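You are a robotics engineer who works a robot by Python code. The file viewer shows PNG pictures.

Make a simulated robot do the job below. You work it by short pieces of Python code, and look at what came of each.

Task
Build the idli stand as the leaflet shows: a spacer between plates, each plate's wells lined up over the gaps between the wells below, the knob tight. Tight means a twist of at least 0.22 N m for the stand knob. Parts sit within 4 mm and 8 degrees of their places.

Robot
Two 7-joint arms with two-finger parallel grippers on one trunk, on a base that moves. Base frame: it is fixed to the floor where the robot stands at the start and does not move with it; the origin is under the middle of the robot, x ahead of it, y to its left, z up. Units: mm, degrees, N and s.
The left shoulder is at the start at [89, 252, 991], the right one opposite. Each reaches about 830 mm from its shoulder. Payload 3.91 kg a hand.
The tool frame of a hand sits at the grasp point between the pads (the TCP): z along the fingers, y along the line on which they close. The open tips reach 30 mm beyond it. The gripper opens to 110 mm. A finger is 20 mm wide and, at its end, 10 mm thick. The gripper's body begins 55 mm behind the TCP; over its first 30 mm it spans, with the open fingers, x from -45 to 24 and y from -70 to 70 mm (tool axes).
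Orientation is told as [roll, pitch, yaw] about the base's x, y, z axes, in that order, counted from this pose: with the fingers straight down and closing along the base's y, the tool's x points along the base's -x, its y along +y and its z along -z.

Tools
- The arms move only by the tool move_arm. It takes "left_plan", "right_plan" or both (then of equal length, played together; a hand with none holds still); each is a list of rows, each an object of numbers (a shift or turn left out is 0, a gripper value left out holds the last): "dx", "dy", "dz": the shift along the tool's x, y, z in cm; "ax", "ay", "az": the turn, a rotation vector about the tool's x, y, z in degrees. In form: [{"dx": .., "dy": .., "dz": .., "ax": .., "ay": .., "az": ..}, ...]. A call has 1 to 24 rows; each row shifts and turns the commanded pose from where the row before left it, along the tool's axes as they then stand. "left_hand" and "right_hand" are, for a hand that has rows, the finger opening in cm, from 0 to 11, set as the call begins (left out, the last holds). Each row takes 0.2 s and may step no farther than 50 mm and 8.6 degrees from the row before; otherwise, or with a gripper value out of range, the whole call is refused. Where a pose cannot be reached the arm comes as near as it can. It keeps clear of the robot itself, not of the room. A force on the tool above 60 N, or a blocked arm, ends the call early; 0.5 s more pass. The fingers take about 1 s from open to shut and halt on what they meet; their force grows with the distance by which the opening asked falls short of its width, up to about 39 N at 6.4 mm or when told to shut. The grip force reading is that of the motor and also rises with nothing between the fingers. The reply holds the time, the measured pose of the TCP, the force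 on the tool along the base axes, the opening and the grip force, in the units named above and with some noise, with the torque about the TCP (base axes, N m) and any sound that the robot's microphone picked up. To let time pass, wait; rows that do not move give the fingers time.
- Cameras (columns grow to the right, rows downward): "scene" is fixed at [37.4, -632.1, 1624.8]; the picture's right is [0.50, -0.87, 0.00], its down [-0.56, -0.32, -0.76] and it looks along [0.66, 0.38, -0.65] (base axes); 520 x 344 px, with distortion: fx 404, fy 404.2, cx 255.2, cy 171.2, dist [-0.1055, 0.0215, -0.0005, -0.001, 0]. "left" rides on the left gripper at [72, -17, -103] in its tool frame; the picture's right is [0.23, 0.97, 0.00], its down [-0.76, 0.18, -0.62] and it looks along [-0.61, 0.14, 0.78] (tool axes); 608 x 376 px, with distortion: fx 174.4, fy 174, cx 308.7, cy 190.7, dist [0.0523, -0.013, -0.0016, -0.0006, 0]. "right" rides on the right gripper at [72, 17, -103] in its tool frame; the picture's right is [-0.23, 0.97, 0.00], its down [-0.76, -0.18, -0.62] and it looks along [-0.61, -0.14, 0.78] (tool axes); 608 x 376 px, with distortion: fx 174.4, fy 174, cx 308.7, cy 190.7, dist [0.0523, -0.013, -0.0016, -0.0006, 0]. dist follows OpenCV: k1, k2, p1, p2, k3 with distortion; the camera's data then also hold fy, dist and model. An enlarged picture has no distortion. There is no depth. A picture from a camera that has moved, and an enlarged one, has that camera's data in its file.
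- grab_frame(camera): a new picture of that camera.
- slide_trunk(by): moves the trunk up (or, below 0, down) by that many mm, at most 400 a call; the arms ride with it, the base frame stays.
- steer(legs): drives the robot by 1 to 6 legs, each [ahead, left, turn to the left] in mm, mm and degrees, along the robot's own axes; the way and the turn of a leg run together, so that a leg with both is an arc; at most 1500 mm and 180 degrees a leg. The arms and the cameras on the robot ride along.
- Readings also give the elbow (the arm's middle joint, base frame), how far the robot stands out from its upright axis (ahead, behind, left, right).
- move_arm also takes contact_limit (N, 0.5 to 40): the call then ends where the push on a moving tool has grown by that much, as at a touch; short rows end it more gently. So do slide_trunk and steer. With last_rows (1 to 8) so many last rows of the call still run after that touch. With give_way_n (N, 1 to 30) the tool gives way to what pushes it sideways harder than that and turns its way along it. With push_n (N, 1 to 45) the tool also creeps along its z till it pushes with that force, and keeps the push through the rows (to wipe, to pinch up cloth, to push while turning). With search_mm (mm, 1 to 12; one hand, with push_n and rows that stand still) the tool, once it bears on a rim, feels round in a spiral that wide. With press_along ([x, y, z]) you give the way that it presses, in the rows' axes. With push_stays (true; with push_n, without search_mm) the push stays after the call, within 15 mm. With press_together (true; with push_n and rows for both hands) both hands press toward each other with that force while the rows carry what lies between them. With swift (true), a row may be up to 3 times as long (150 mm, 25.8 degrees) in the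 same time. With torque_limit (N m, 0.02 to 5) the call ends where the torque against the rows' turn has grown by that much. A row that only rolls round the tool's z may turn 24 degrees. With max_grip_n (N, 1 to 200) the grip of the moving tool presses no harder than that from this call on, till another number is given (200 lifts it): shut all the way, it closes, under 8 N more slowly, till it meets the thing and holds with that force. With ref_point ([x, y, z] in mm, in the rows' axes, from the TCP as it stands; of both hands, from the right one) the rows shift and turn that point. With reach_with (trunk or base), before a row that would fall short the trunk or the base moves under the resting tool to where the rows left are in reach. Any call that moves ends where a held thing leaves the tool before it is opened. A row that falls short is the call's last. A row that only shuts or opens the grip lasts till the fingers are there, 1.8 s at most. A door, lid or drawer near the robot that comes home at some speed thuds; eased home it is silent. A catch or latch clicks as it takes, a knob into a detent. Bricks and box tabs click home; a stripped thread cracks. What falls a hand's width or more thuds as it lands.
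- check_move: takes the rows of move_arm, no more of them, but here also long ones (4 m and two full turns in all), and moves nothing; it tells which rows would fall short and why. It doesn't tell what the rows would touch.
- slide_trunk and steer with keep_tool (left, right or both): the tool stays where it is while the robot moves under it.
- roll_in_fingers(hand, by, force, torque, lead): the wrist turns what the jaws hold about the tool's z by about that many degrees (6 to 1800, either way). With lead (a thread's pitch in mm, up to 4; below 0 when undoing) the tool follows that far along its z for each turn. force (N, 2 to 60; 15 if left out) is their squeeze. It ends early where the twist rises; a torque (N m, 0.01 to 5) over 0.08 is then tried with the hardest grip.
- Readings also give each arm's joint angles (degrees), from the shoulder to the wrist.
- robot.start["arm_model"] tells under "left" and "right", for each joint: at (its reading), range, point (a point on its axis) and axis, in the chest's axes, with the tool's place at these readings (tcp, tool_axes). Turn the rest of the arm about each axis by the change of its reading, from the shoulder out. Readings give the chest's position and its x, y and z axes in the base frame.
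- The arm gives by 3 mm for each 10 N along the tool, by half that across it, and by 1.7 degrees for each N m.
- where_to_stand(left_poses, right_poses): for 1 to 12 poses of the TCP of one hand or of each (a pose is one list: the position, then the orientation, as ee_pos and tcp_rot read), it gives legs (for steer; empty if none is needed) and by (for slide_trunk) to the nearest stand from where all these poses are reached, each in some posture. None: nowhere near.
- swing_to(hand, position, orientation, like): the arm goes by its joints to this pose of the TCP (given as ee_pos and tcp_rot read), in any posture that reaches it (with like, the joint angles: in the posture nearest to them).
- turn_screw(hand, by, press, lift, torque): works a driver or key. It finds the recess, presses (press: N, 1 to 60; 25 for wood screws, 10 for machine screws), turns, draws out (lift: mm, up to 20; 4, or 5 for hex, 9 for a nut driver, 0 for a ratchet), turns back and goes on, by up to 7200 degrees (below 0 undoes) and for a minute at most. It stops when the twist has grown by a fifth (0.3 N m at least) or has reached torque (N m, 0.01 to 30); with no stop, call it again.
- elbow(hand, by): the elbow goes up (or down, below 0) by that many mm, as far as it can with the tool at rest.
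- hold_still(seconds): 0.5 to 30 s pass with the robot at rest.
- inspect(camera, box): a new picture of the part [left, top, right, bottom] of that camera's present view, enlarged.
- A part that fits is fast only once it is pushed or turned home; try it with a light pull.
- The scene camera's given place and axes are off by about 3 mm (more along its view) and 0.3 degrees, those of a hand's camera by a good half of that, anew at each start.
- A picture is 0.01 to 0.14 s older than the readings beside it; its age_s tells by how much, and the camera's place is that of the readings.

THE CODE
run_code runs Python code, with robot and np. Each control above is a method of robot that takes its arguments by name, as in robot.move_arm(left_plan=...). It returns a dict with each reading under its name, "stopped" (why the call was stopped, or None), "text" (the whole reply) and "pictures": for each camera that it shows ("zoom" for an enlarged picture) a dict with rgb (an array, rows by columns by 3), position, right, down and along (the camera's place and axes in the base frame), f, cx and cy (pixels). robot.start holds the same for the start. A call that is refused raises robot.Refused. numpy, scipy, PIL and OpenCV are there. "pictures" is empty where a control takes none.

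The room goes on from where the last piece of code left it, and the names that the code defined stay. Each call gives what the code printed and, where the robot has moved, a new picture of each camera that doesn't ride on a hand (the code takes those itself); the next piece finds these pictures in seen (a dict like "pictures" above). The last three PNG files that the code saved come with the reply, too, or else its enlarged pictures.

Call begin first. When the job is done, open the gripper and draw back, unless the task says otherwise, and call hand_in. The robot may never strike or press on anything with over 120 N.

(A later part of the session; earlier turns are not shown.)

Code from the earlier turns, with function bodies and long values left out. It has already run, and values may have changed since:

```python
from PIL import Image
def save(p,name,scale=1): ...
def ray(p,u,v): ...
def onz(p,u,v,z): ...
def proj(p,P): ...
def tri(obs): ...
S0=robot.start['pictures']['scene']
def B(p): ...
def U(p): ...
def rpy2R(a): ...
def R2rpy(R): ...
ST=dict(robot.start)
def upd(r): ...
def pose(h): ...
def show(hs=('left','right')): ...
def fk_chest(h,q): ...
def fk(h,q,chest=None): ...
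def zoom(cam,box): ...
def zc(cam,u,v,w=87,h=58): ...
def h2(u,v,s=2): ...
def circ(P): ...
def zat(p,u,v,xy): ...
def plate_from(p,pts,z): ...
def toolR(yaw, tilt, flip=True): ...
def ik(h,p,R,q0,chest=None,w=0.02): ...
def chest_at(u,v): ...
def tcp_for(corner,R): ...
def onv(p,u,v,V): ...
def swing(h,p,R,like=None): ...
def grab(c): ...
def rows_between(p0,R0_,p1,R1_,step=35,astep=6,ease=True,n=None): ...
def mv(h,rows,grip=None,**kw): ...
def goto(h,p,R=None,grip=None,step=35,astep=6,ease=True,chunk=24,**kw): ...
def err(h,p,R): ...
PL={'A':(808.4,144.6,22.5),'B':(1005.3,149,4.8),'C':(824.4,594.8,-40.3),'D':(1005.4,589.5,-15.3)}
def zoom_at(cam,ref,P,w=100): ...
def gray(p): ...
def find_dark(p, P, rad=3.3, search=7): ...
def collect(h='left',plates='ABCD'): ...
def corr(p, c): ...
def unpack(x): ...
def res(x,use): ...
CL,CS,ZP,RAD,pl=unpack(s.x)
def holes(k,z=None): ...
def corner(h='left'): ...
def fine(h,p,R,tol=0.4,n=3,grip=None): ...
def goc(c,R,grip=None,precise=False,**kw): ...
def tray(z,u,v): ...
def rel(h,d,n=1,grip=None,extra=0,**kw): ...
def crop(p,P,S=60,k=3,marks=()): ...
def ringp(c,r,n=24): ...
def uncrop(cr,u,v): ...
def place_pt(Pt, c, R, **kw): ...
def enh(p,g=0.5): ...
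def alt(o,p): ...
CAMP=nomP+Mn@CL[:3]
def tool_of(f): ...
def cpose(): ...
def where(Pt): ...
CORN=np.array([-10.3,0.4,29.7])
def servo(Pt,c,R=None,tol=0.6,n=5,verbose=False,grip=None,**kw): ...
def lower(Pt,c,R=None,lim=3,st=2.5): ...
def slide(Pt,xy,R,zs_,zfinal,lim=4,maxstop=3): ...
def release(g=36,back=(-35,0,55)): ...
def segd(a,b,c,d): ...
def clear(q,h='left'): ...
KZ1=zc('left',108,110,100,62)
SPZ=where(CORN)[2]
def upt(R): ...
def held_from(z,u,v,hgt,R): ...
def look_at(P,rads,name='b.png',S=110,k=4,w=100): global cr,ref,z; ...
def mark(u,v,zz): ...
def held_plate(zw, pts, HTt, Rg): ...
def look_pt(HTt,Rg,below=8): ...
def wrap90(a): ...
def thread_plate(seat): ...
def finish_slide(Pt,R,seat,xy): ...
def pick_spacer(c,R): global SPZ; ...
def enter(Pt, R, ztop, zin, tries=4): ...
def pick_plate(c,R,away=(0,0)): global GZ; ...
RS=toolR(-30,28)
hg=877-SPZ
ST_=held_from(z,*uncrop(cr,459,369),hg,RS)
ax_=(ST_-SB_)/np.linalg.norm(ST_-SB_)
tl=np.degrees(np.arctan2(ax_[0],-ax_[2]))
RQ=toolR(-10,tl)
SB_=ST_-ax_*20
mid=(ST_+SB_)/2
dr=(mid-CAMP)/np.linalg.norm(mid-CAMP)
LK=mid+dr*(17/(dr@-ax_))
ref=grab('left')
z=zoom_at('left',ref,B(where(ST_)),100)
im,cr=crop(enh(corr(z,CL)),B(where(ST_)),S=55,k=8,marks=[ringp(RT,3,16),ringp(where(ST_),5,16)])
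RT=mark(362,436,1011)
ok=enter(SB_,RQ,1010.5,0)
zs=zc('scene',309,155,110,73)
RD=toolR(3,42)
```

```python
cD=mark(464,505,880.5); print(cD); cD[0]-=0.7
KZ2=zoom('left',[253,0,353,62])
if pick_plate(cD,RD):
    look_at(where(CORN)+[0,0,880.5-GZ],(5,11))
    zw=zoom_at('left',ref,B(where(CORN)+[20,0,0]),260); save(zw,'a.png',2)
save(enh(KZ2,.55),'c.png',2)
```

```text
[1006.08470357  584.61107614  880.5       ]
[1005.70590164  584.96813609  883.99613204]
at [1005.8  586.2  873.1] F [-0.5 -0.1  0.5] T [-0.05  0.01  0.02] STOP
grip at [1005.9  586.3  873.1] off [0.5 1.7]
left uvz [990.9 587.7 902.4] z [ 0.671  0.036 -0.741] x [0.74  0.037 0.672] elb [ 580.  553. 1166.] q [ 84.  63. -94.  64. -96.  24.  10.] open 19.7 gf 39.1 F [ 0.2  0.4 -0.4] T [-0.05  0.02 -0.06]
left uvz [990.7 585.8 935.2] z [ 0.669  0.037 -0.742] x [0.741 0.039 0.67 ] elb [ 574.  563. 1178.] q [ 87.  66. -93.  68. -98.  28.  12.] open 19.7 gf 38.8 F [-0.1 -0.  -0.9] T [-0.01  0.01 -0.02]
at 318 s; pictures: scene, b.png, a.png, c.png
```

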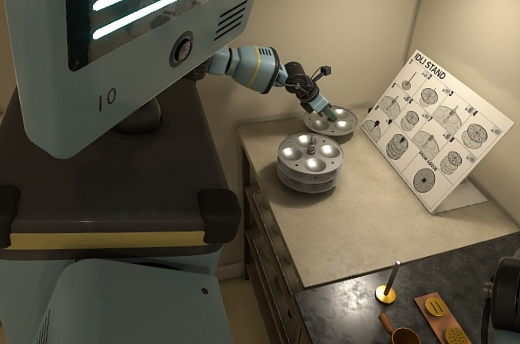

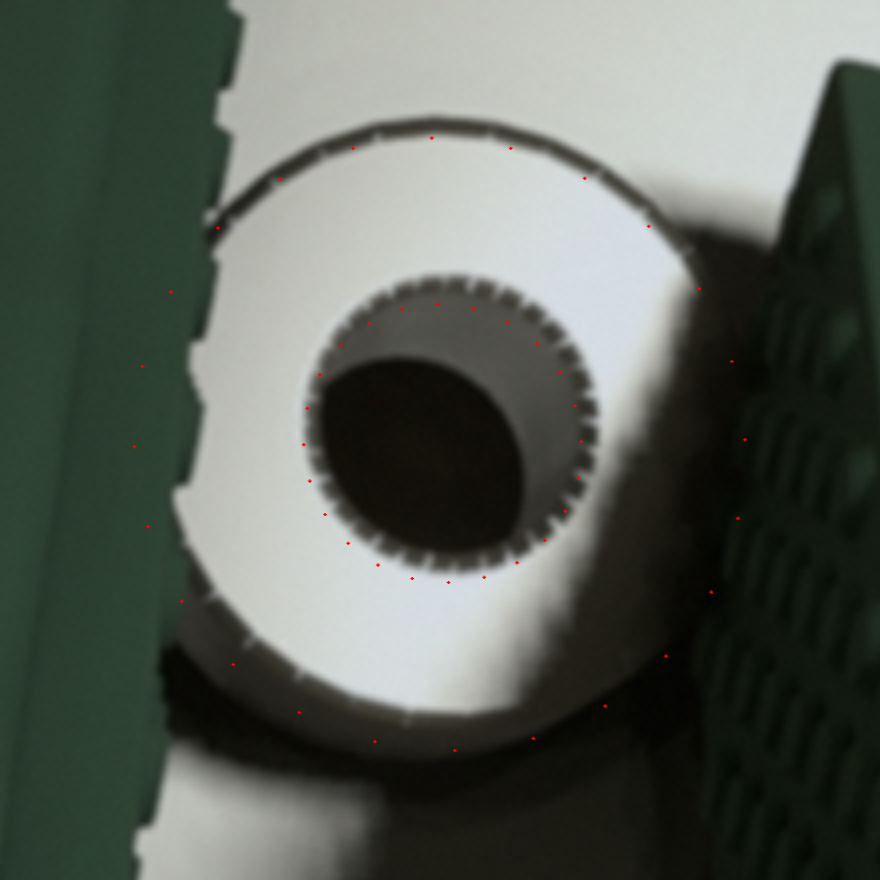

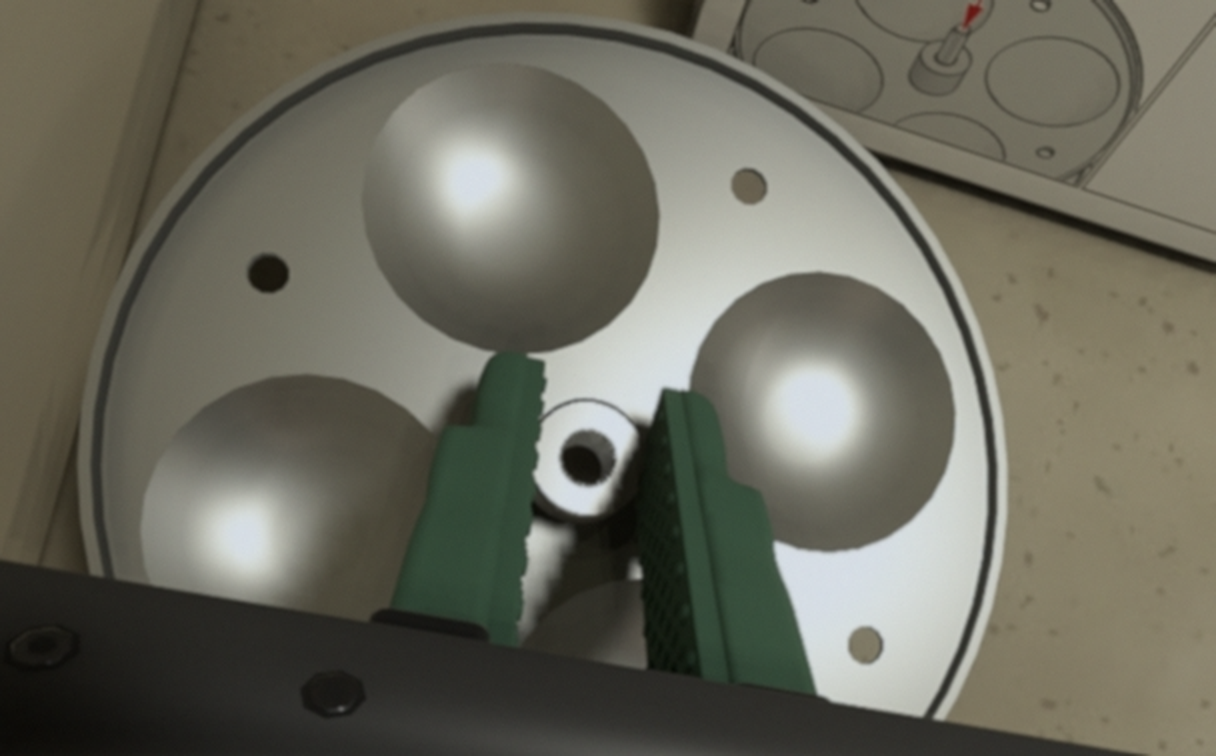

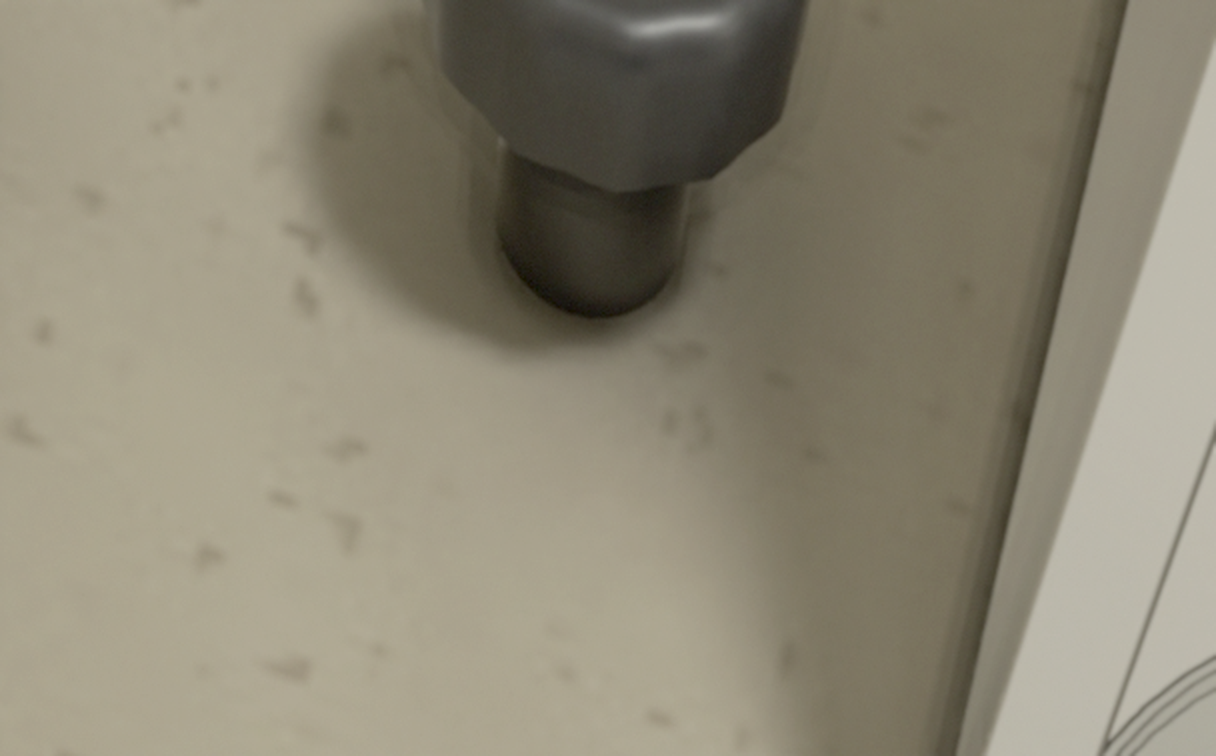

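```python
HT=held_from(z,*uncrop(cr,451,424),880.5-GZ,RD); a=held_plate(zw,[(268,273),(748,186),(865,645)],HT,RD); print(HT,a)
yaw=3+wrap90(36.3+45-a); print(yaw); RP=toolR(yaw,42)
w=where(HT); place_pt(HT,[w[0]-10,w[1]-5,1065],RD,step=18); show(['left'])
ref=grab('left'); save(ref,'b.png',2)
place_pt(HT,[RT[0],RT[1],1065],RP,step=18); show(['left'])
LK=look_pt(HT,RP); place_pt(LK,RT,RP,step=10); print(servo(LK,RT,RP,tol=1.0,n=3)); show(['left'])
ref=grab('left'); z=zoom_at('left',ref,B(where(HT)),100)
im,cr=crop(enh(corr(z,CL)),B(where(HT)),S=55,k=8,marks=[ringp(RT,3,16),ringp(where(HT),5,16)]); Image.fromarray(im).save('a.png')
```

```text
radii [68.6 68.6 68.5] angles [  71.9  -17.8 -108. ]
[-4.86489422  0.57395936 24.76576129] -17.94795585472667
12.247955854726683
left uvz [ 982.2  581.8 1083.2] z [ 0.669  0.037 -0.742] x [0.741 0.039 0.67 ] elb [ 547.  582. 1223.] q [ 100.   72.  -85.   79. -100.   49.   13.] open 19.7 gf 38.6 F [-0.6 -0.1 -1.9] T [0.   0.   0.02]
left uvz [ 837.4  375.5 1088.3] z [ 0.656  0.132 -0.743] x [0.727 0.155 0.669] elb [ 518.  591. 1227.] q [ 107.   78.  -92.  135. -129.   76.   74.] open 19.7 gf 39.0 F [-0.4  0.1 -0.5] T [0.   0.01 0.03]
[ 850.23977467  377.45563852 1011.02118093]
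left uvz [ 834.2  375.5 1053.7] z [ 0.655  0.145 -0.742] x [0.726 0.154 0.67 ] elb [ 522.  592. 1218.] q [ 102.   77.  -94.  135. -136.   74.   78.] open 19.7 gf 39.2 F [ 0.6  0.1 -1.3] T [0.02 0.02 0.  ]
at 328 s; pictures: scene, b.png, a.png
```

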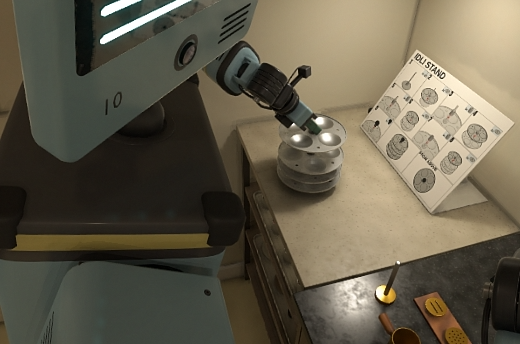

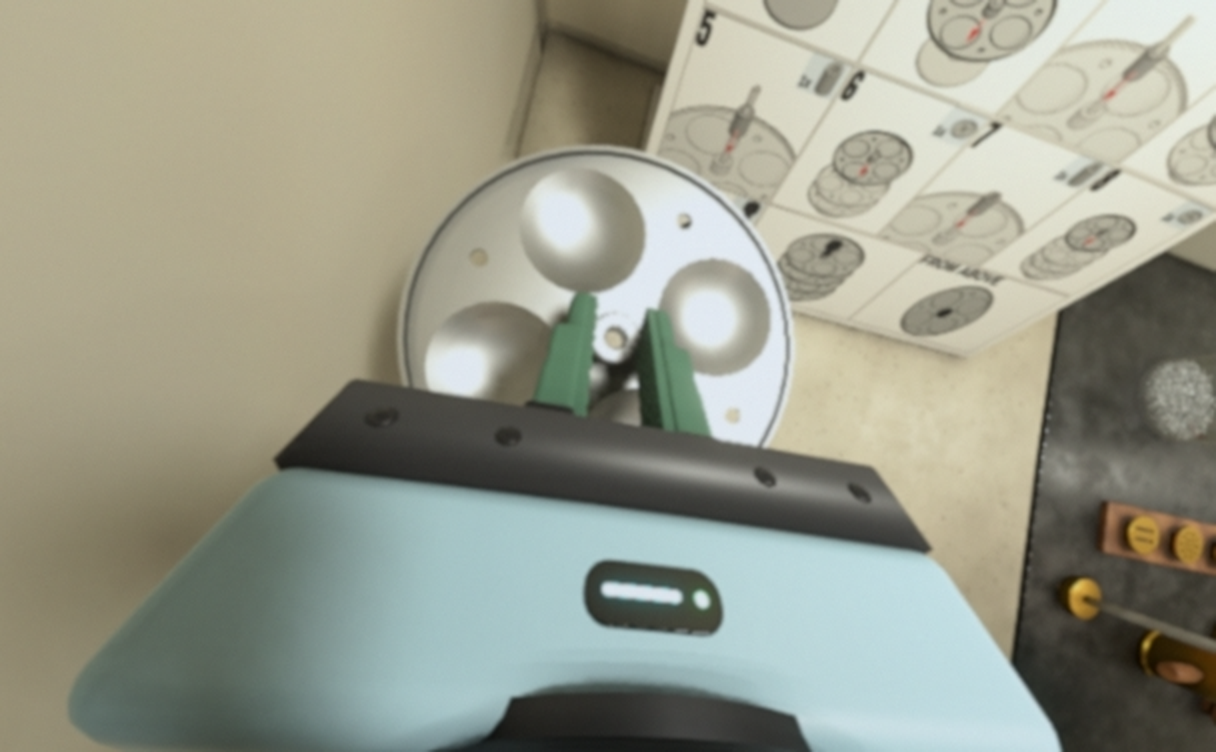

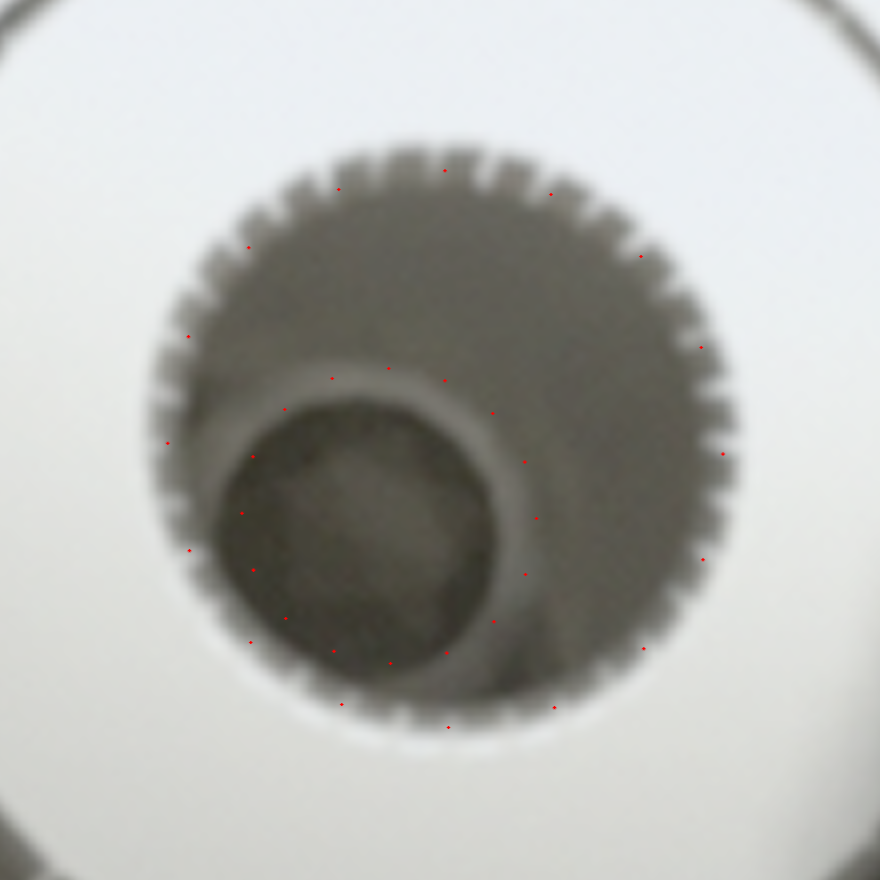

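```python
T_=mark(358,538,1011); print(T_); RT=T_*0.7+RT*0.3
HT=held_from(z,*uncrop(cr,444,440),880.5-GZ,RP)
ok=enter(HT,RP,1023,0)
if ok: finish_slide(HT,RP,995,RT)
zs=zc('scene',308,145,130,87); save(zs,'c.png',2)
```

```text
[ 849.26799488  377.97240132 1011.        ]
servo [ 851.2  378.9 1025.9]
at [ 849.   377.7 1018.5] F [ 2.  -1.3 -1.9] T [-0.01 -0.    0.02] STOP
at [ 849.   377.9 1007.9] F [ 2.4 -0.7  0.5] T [-0.   -0.03 -0.04] STOP
at [ 849.8  378.1 1007.5] F [ 2.3 -1.4  0.1] T [-0.04 -0.05 -0.03] STOP
at [ 849.5  377.1 1007.4] F [ 2.8 -1.2  0.4] T [-0.02 -0.04 -0.03] STOP
at [ 849.4  377.3 1008.5] F [ 2.3 -1.1 -0.6] T [-0.   -0.08 -0.04] STOP
at [ 848.8  376.7 1008.1] F [ 0.8  0.5 -0.1] T [-0.   -0.04 -0.01] STOP
left uvz [ 836.3  374.8 1028.7] z [ 0.651  0.142 -0.745] x [0.729 0.155 0.667] elb [ 523.  587. 1212.] q [  97.   76.  -93.  134. -140.   72.   79.] open 19.7 gf 39.3 F [ 0.8  0.5 -0.1] T [-0.   -0.04 -0.01]
STOPPED stopped in row 3 (left hand): the force on the tool changed by as much as was asked; the commanded pose now lies on the row's line, as far along as the tool got
at 340 s; pictures: scene, c.png
```

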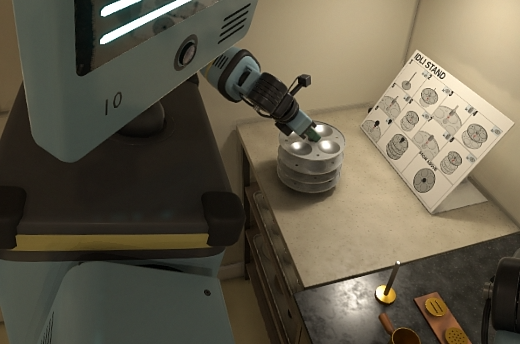

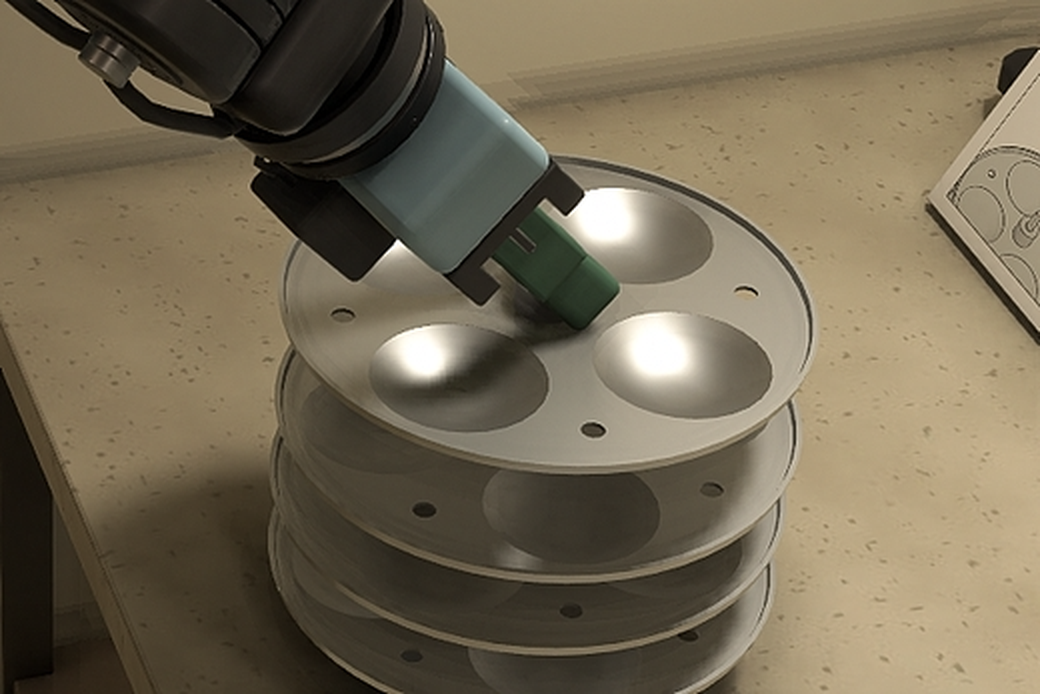

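```python
ref=grab('left'); z=zoom_at('left',ref,B(where(HT)),100)
im,cr=crop(enh(corr(z,CL)),B(where(HT)),S=55,k=8,marks=[ringp(RT,3,16),ringp(where(HT),5,16)]); Image.fromarray(im).save('a.png'); print(where(HT))
```

```text
[ 848.78083365  376.73852845 1008.13115093]
at 340 s; pictures: a.png
```

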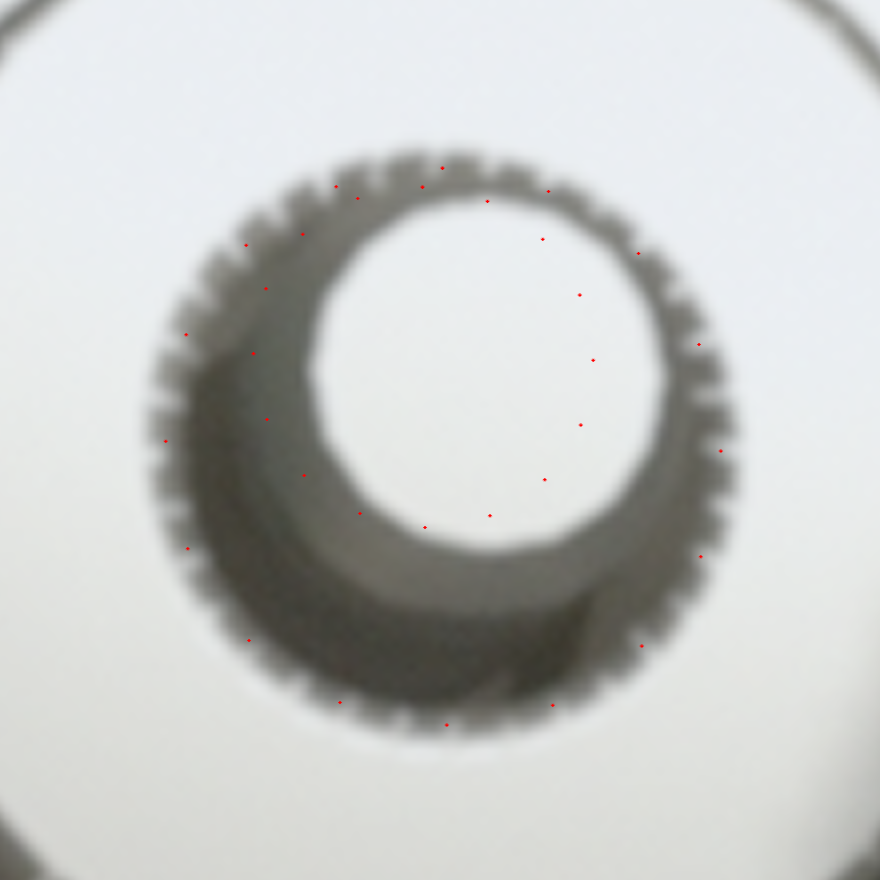

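```python
T_=mark(487,374,1010.5); print(T_); RT=np.array([T_[0]+0.2,T_[1],1011])
for i in range(5):
    print(servo(HT,[RT[0],RT[1],1010],RP,n=4,tol=0.5).round(1))
    r=lower(HT,[RT[0],RT[1],1001],RP,lim=4,st=1.0)
    if where(HT)[2]<1004: break
if where(HT)[2]<1004: finish_slide(HT,RP,995,RT)
zs=zc('scene',308,145,130,87); save(zs,'c.png',2)
```

```text
[ 849.75069788  376.67037894 1010.5       ]
[ 849.5  376.6 1009.7]
at [ 850.2  378.2 1001. ] F [-0.9 -0.5 -2.6] T [ 0.01 -0.01  0.03] 
at [ 849.6  377.8 1001.9] F [ 1.1  1.8 -2.4] T [ 0.05 -0.04  0.01] 
at [849.4 377.  995.9] F [0.6 0.5 0.6] T [ 0.02 -0.04  0.02] STOP
at [849.4 377.1 995.9] F [-0.9  0.6 -0.1] T [-0.01 -0.04  0.01] STOP
left uvz [ 836.9  375.3 1016.9] z [ 0.656  0.138 -0.742] x [0.725 0.158 0.67 ] elb [ 527.  591. 1206.] q [  95.   76.  -94.  133. -143.   70.   80.] open 19.7 gf 38.5 F [-0.9  0.6 -0.1] T [-0.01 -0.04  0.01]
STOPPED stopped in row 4 (left hand): the force on the tool changed by as much as was asked; the commanded pose now lies on the row's line, as far along as the tool got
at 348 s; pictures: scene, c.png
```

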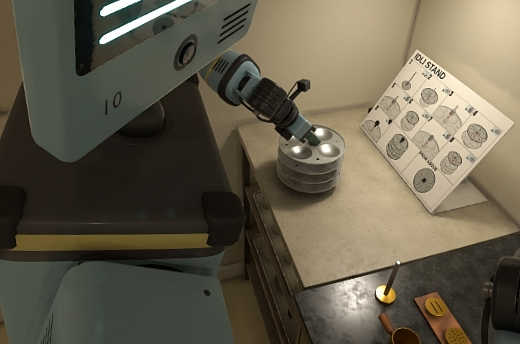

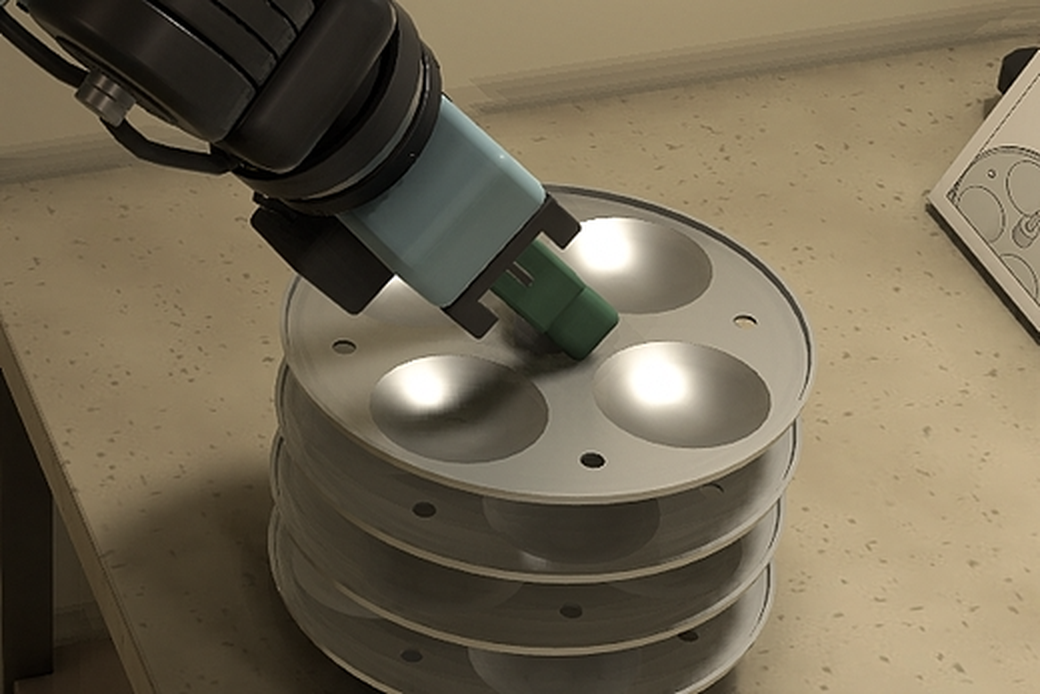

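```python
release(); goc([825,380,1060],RP)
zs=zc('scene',310,155,110,73); save(zs,'c.png',2); ZS4=zs
RK=toolR(3,50)
goc([980,580,1060],RK,grip=50); show(['left'])
goc([1060,610,950],RK); show(['left']); print(ST['stands out'])
KREF=grab('left'); save(KREF,'a.png',2)
print('knob foot',U(onz(corr(KZ2,CL),*h2(592,235),856)))
KP=U(onz(corr(KZ2,CL),*h2(592,235),856))
KZ3=zoom_at('left',KREF,B(KP+[0,0,20]),100); save(enh(KZ3,.55),'b.png',2)
```

```text
left uvz [ 964.4  578.1 1088.6] z [ 0.765  0.039 -0.643] x [0.642 0.031 0.766] elb [ 510.  596. 1219.] q [  99.   79.  -86.   89. -106.   40.   20.] open 49.6 gf 0.1 F [-0.1  0.2 -0.4] T [0.01 0.02 0.  ]
left uvz [1040.2  610.8  974.2] z [ 0.766  0.041 -0.641] x [0.641 0.031 0.767] elb [ 601.  547. 1174.] q [ 89.  60. -89.  56. -86.  25.  -5.] open 49.6 gf 0.1 F [ 0.2 -0.4  0.4] T [-0.01  0.04  0.01]
[683.0, 280.0, 644.0, 603.0]
knob foot [1188.74551696  624.73000092  856.        ]
at 356 s; pictures: scene, c.png, a.png, b.png
```

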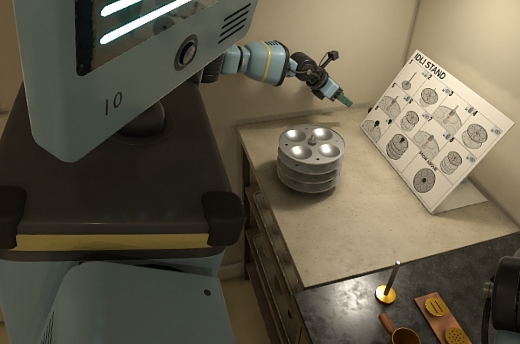

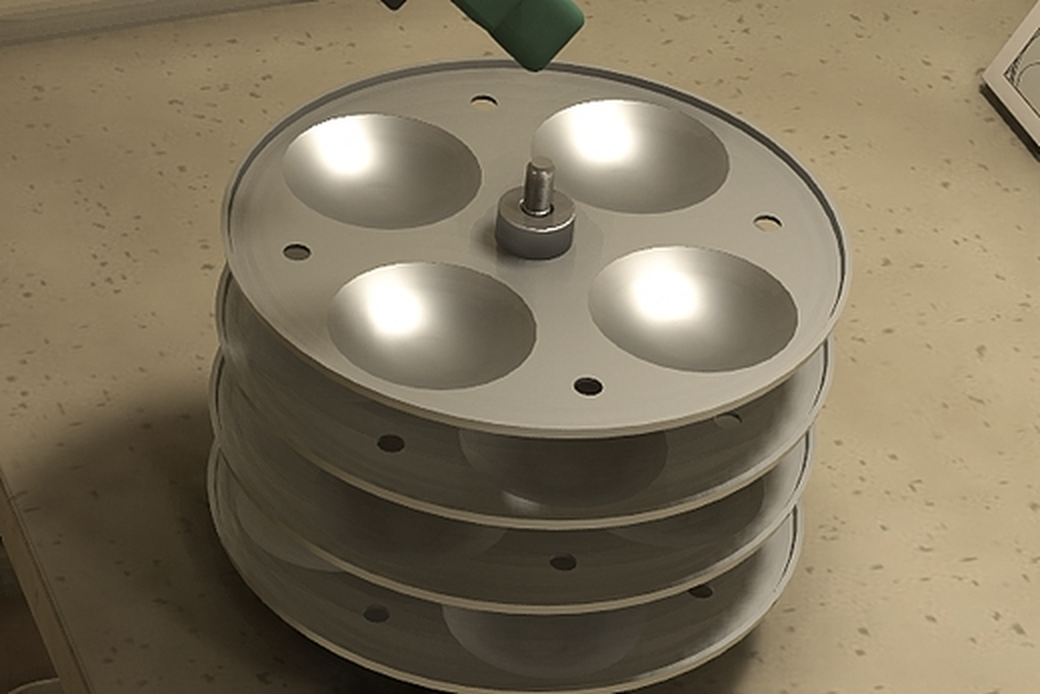

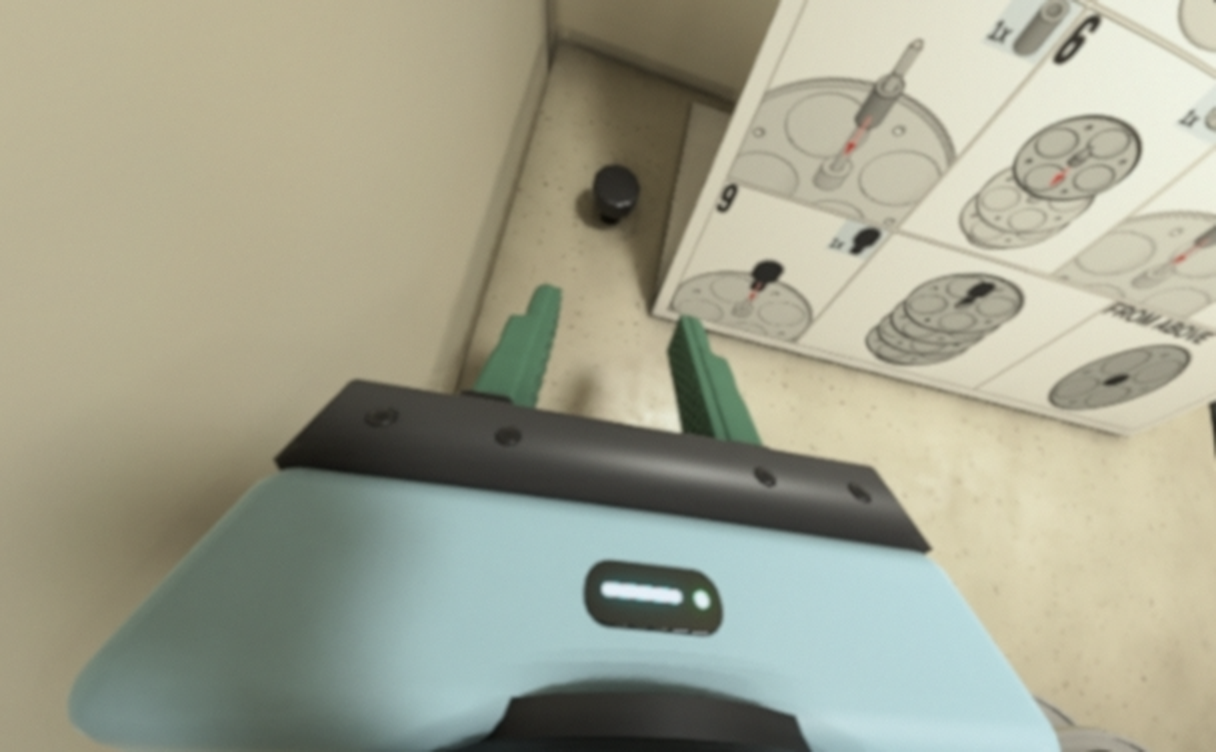

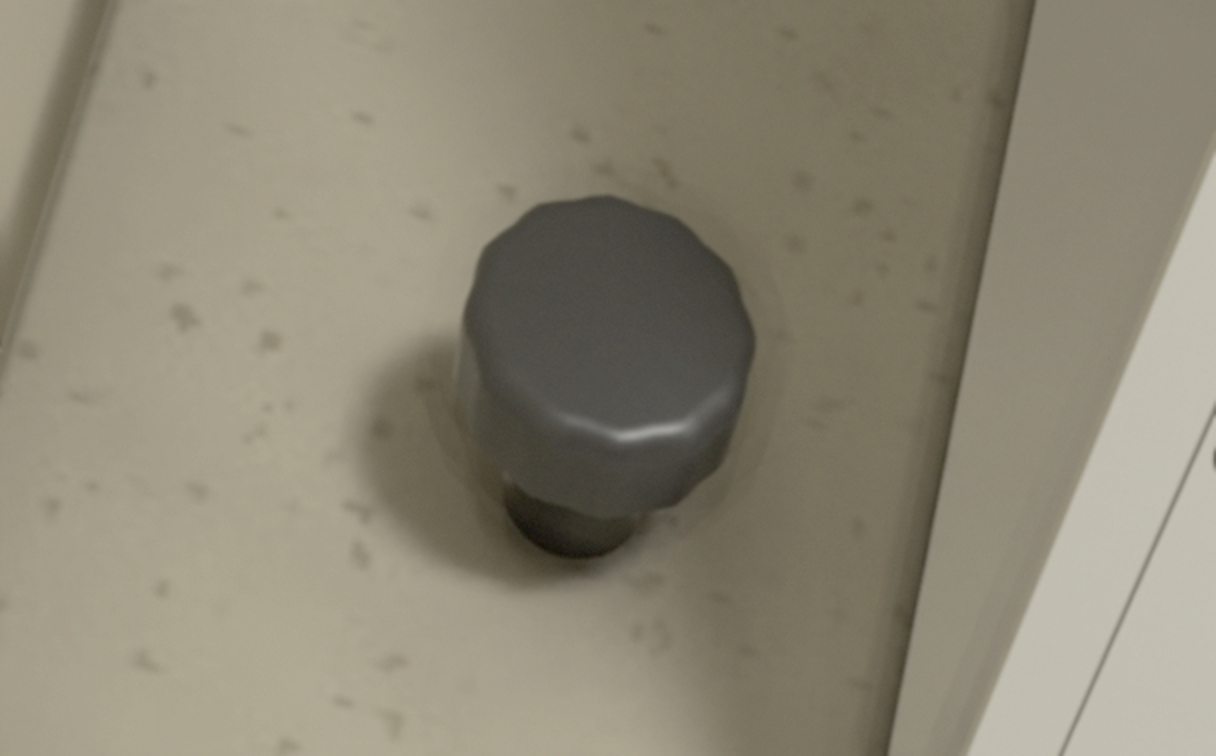

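```python
print(plate_from(corr(ZS4,CS),[h2(*x) for x in [(297,252),(484,101),(767,222),(588,386)]],984.5))
k3=corr(KZ3,CL); k2=corr(KZ2,CL); k1=corr(KZ1,CL); kr=corr(KREF,CL)
print('foot',U(onz(k3,*h2(573,490),856)),U(onz(k2,*h2(592,235),856)))
X,e=tri([(k3,*h2(608,318)),(k1,*h2(520,352))]); print('top',U(X),e); KT=U(X)
print('head dia',[U(onz(k3,*h2(*a),KT[2]-1.5)).round(1) for a in [(464,320),(755,340),(603,196),(620,440)]])
print('wedge base edge',[U(onz(k3,*h2(*a),856)).round(1) for a in [(1035,0),(893,750)]],[U(onz(k2,*h2(*a),856)).round(1) for a in [(1127,0),(962,750)]])
print('corner',U(onz(kr,*h2(654,315),856)),'back',U(onz(kr,*h2(692,104),856)))
for a in [(780,0),(715,165)]: print('edge',onv(kr,*h2(*a),579))
print('top-left',onv(corr(S0,CS),417,50,579))
print('wall',[U(onz(kr,*h2(*a),856)).round(1) for a in [(460,390),(515,190),(555,45)]])
print('cam',U(kr['position']))
```

```text
(array([851.57883826, 378.47501623, 984.5       ]), np.float64(-9.020630842094375), array([68.47968673, 68.91616266, 68.40932104, 68.75123625]))
foot [1188.40805375  625.07500674  856.        ] [1188.74551696  624.73000092  856.        ]
top [1186.3924026   625.65221078  888.6645319 ] [np.float64(0.07133212827327819), np.float64(0.07133212827340517)]
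head dia [array([1181.8,  641.2,  887.2]), array([1190.6,  608.7,  887.2]), array([1203.1,  629.4,  887.2]), array([1172.7,  621.2,  887.2])]
wedge base edge [array([1284.9,  578. ,  856. ]), array([1165.1,  577.8,  856. ])] [array([1233.5,  578.8,  856. ]), array([1150.2,  578.4,  856. ])]
corner [1116.68624633  576.50422459  856.        ] back [1311.54093431  578.68417151  856.        ]
edge [1192.85260245  579.          997.72365923]
edge [1160.70018055  579.          950.955188  ]
top-left [1269.24922595  579.         1121.48600823]
wall [array([1030. ,  694.5,  856. ]), array([1184.2,  697.6,  856. ]), array([1320.3,  698.7,  856. ])]
cam [1005.22208925  624.84026847 1098.41672793]
at 356 s; pictures: none, as the robot has not moved
```

```python
RK=toolR(2,55); KT=np.array([1187.3,625.3,889.5])
goc([1060,600,960],RK)
r=upd(robot.slide_trunk(by=-120,keep_tool='both')); show(); print(U(ST['chest position']),ST['stands out'])
r=upd(robot.steer(legs=[[50,0,0]],keep_tool='both')); show(); print(U(ST['chest position']),ST['stands out'],U([*ST['robot x, y, heading'][:2],0]),ST['robot x, y, heading'])
q,e=ik('left',B([KT[0],KT[1],870])-RK@CORN,RK,ST['left_joint angles']); print(q.round(),e,clear(q))
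```

```text
left uvz [1042.9  601.   987.6] z [ 0.819  0.031 -0.574] x [0.573 0.022 0.819] elb [ 581.  588. 1087.] q [ 112.   74.  -79.   78. -100.   38.    9.] open 49.6 gf 0.2 F [-0.1 -0.6  0.9] T [-0.01 -0.    0.03]
right uvz [ 887.7 -280.9 1173.3] z [ 0.637  0.114 -0.763] x [0.752 0.126 0.647] elb [ 687. -477. 1074.] q [ 107.   50.  -28.  118. -107.  113.   39.] open 110.3 gf 0.0 F [ 0.6  0.2 -0.3] T [-0.01  0.02 -0.03]
[ 442.7195557    21.28391411 1108.7       ] [687.0, 303.0, 643.0, 580.0]
left uvz [1042.6  600.9  986.5] z [ 0.817  0.029 -0.576] x [0.576 0.02  0.817] elb [ 580.  594. 1089.] q [ 111.   79.  -79.   84. -102.   37.   12.] open 49.6 gf 0.1 F [-0.4 -0.1 -0.1] T [0.   0.01 0.03]
right uvz [ 887.3 -280.2 1172.1] z [ 0.635  0.113 -0.764] x [0.753 0.126 0.645] elb [ 706. -484. 1075.] q [ 107.   52.  -25.  122. -103.  115.   43.] open 110.3 gf 0.0 F [-0.3 -0.3 -0.6] T [ 0.    0.01 -0.01]
STOPPED stopped in leg 1: the robot was blocked (the scanner: something stands in the base's way); the commanded pose is now the measured one
[ 470.01387745   21.14249276 1108.5       ] [659.0, 303.0, 649.0, 588.0] [419.88000667  21.49604615   0.        ] [312.1, -281.7, -44.8]
[103.  44. -63.  26. -82.  35. -33.] 0.07278992273801316 {'fore': 150, 'hand': 293, 'elb': [737.0, 487.0, 1037.0], 'wr': [1013.0, 620.0, 1004.0]}
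at 362 s; pictures: scene
```

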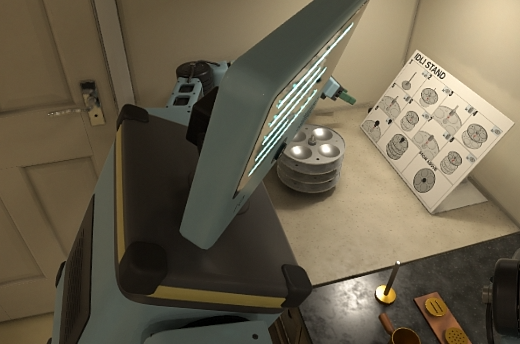

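```python
def clear2(q=None):
    q=ST['left_joint angles'] if q is None else q
    p,R,pts=fk('left',q); sh,el,wr=U(pts[1]),U(pts[3]),U(pts[5]); t=np.linspace(0,1,30)[:,None]
    out=[]
    for a,b in((sh,el),(el,wr)):
        P=a+(b-a)*t; dr=np.maximum(np.linalg.norm(P[:,:2]-RT[:2],axis=1)-91,0); dz=np.maximum(P[:,2]-990,0); out.append(round(np.hypot(dr,dz).min()))
    return dict(upper=out[0],fore=out[1],elb=el.round().tolist(),left=round(ST['stands out'][2]+U([*ST['robot x, y, heading'][:2],0])[1]))
r=upd(robot.elbow(hand='left',by=110)); show(['left']); print(clear2())
goc([1110,618,915],RK,grip=42,step=15); show(['left']); print(clear2())
for w in (0.02,):
    q,e=ik('left',B([KT[0],KT[1],870])-RK@CORN,RK,ST['left_joint angles']); print(q.round(),e,clear2(q))
ref=grab('left'); save(ref,'a.png',2)
```

```text
left uvz [1042.7  601.   986.9] z [ 0.817  0.028 -0.576] x [0.576 0.021 0.817] elb [ 587.  586. 1153.] q [ 163.   74. -146.   85.  -90.   23.   15.] open 49.6 gf 0.1 F [ 0.6  0.3 -0.5] T [-0.01  0.01  0.  ]
{'upper': 265, 'fore': 168, 'elb': [585.0, 587.0, 1155.0], 'left': 670}
left uvz [1091.3  616.6  939.1] z [ 0.817  0.026 -0.576] x [0.576 0.021 0.817] elb [ 642.  570. 1128.] q [ 136.   67. -125.   68.  -75.   20.   -1.] open 42.0 gf 0.0 F [-0.1  0.1  0.5] T [-0.   -0.01  0.02]
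{'upper': 223, 'fore': 154, 'elb': [640.0, 569.0, 1125.0], 'left': 671}
[112.  46. -97.  27. -50.  29. -38.] 0.060795919181741126 {'upper': 96, 'fore': 82, 'elb': [738.0, 490.0, 1058.0], 'left': 671}
at 366 s; pictures: scene, a.png
```

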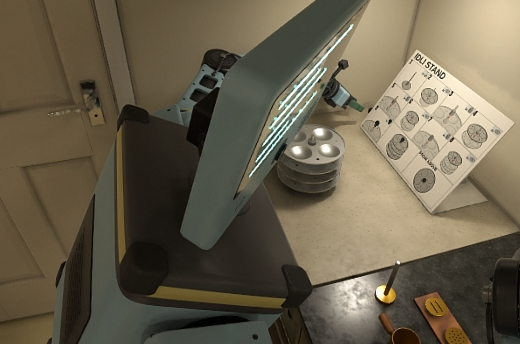

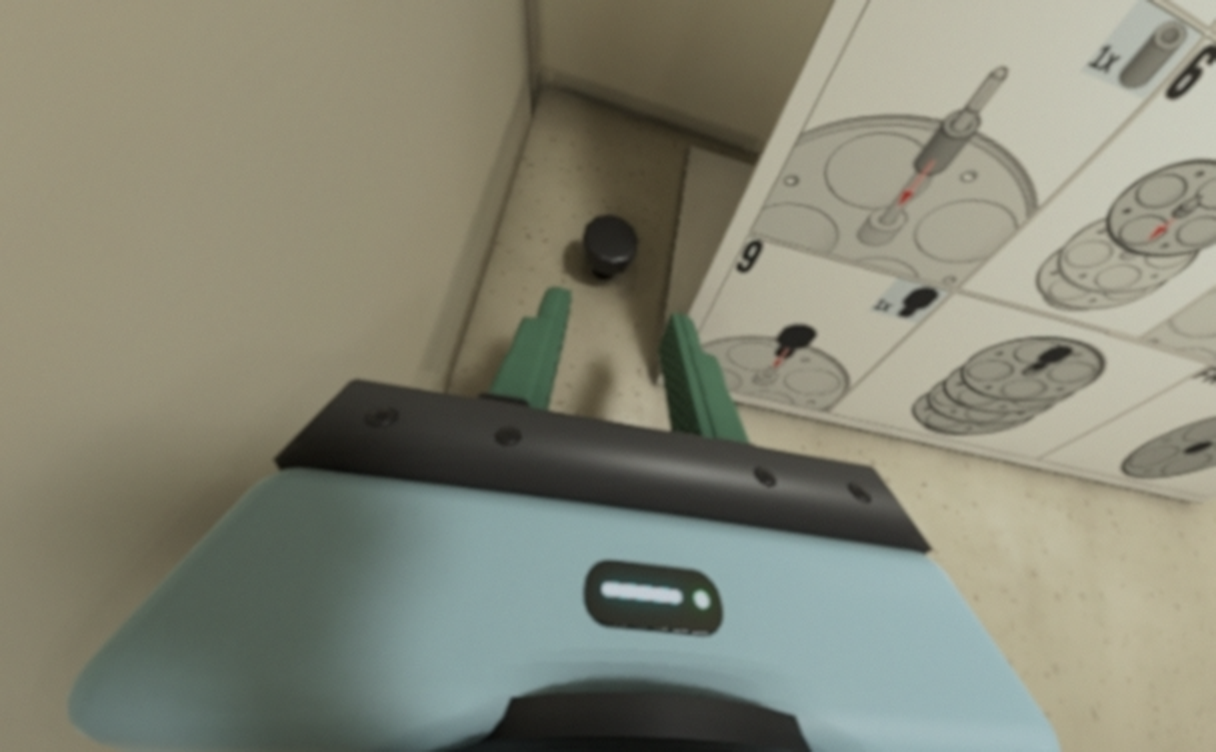

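```python
r=upd(robot.steer(legs=[[0,50,0]],keep_tool='both')); show(); print(U(ST['chest position']),clear2())
q,e=ik('left',B([KT[0],KT[1],870])-RK@CORN,RK,ST['left_joint angles']); print(q.round(),e,clear2(q))
```

```text
left uvz [1093.   614.6  941. ] z [ 0.818  0.029 -0.575] x [0.575 0.02  0.818] elb [ 642.  614. 1139.] q [ 143.   65. -132.   78.  -99.   18.   27.] open 42.0 gf 0.2 F [-0.5 -0.2  0.2] T [-0.01 -0.02 -0.04]
right uvz [ 887.4 -282.1 1172.8] z [ 0.637  0.113 -0.763] x [0.752 0.125 0.647] elb [ 668. -459. 1071.] q [ 103.   59.  -20.  120. -101.  112.   35.] open 110.3 gf 0.0 F [-0.5 -0.4  0.3] T [ 0.01 -0.03  0.03]
[ 470.15529881   69.7914393  1106.4       ] {'upper': 243, 'fore': 164, 'elb': [642.0, 615.0, 1140.0], 'left': 700}
[ 117.   51. -106.   47.  -71.   21.   -9.] 0.0410061082982799 {'upper': 159, 'fore': 131, 'elb': [719.0, 562.0, 1076.0], 'left': 700}
at 368 s; pictures: scene
```

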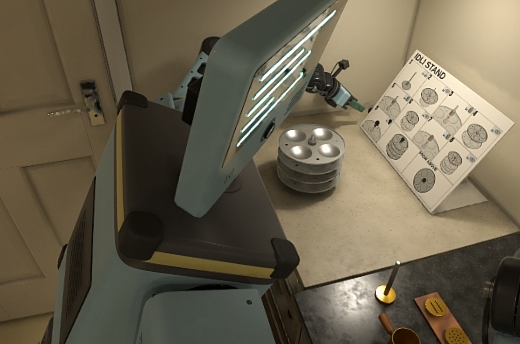

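```python
print(ST['text'])
r=upd(robot.steer(legs=[[0,-20,0]],keep_tool='both')); show(); print(U(ST['chest position']),clear2())
q,e=ik('left',B([KT[0],KT[1],870])-RK@CORN,RK,ST['left_joint angles']); print(q.round(),e,clear2(q))
```

```text
time_s: 367.7
left_ee_pos: [1207.5, -338.3, 941.0]
left_tcp_rot: [0.0, 54.9, 137.0]
left_ft_force: [-0.5, 0.2, 0.2]
left_wrist_torque: [-0.02, -0.01, -0.04]
left_opening: 42.0
left_grasp_force: 0.2
left_joint angles: [142.7, 65.3, -132.1, 77.8, -98.7, 18.3, 26.9]
left_elbow: [888.1, -19.7, 1139.1]
right_ee_pos: [428.0, -827.0, 1172.8]
right_tcp_rot: [-0.4, 40.3, 144.4]
right_ft_force: [-0.6, 0.1, 0.3]
right_wrist_torque: [-0.01, -0.03, 0.03]
right_opening: 110.3
right_grasp_force: 0.0
right_joint angles: [102.6, 59.0, -20.3, 119.5, -100.7, 111.6, 34.9]
right_elbow: [147.9, -797.4, 1071.3]
trunk travel left (down, up): [-362.0, 153.0]
robot x, y, heading: [344.7, -240.6, -44.8]
stands out: [708.0, 303.0, 626.0, 613.0]
chest position: [381.8, -283.1, 1106.4]
chest axes: [[0.6126, -0.6127, -0.4993], [0.7074, 0.7068, 0.0005], [0.3526, -0.3535, 0.8664]]
stops so far: 1
left uvz [1093.2  617.   941.2] z [ 0.818  0.029 -0.575] x [0.575 0.02  0.818] elb [ 639.  595. 1135.] q [ 141.   66. -130.   74.  -89.   18.   15.] open 42.0 gf 0.1 F [ 0.4  0.2 -0.2] T [-0.04 -0.02  0.  ]
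right uvz [ 886.  -281.  1171.8] z [ 0.637  0.113 -0.763] x [0.752 0.125 0.647] elb [ 682. -469. 1074.] q [ 104.   56.  -22.  121. -101.  113.   38.] open 110.3 gf 0.0 F [-1.3  0.6  0.7] T [ 0.01  0.01 -0.01]
[ 470.65027356   51.61879503 1108.3       ] {'upper': 237, 'fore': 163, 'elb': [641.0, 598.0, 1136.0], 'left': 685}
[ 115.   50. -103.   41.  -63.   23.  -20.] 0.0406141034482888 {'upper': 141, 'fore': 117, 'elb': [723.0, 540.0, 1071.0], 'left': 685}
at 369 s; pictures: scene
```

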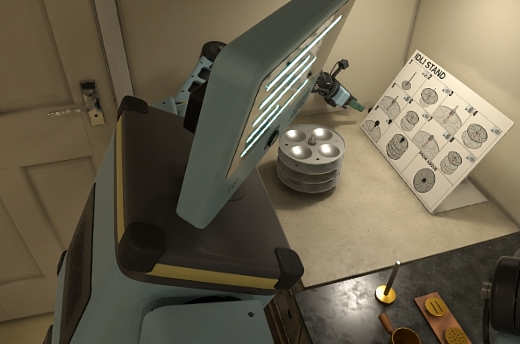

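```python
goc([1150,625,895],RK,step=10,contact_limit=5); show(['left']); print(clear2())
print(servo(CORN,[1155,625,893],RK,tol=0.8,n=3)); print(clear2())
ref=grab('left'); z=zoom_at('left',ref,B(KT),130); save(enh(z,.6),'a.png',2)
im,cr=crop(enh(corr(z,CL),.55),B(KT),S=110,k=4,marks=[ringp(KT-[0,0,1.5],16.5,24)]); Image.fromarray(im).save('b.png')
```

```text
left uvz [1133.4  625.7  919.5] z [ 0.817  0.027 -0.576] x [0.576 0.02  0.817] elb [ 685.  572. 1107.] q [ 128.   59. -118.   59.  -73.   19.   -3.] open 42.0 gf 0.1 F [ 0.5  0.1 -0.3] T [ 0.01 -0.04  0.  ]
{'upper': 199, 'fore': 152, 'elb': [681.0, 576.0, 1108.0], 'left': 681}
[1155.21993463  625.08141187  892.81447847]
{'upper': 194, 'fore': 150, 'elb': [685.0, 573.0, 1104.0], 'left': 682}
at 372 s; pictures: scene, a.png, b.png
```

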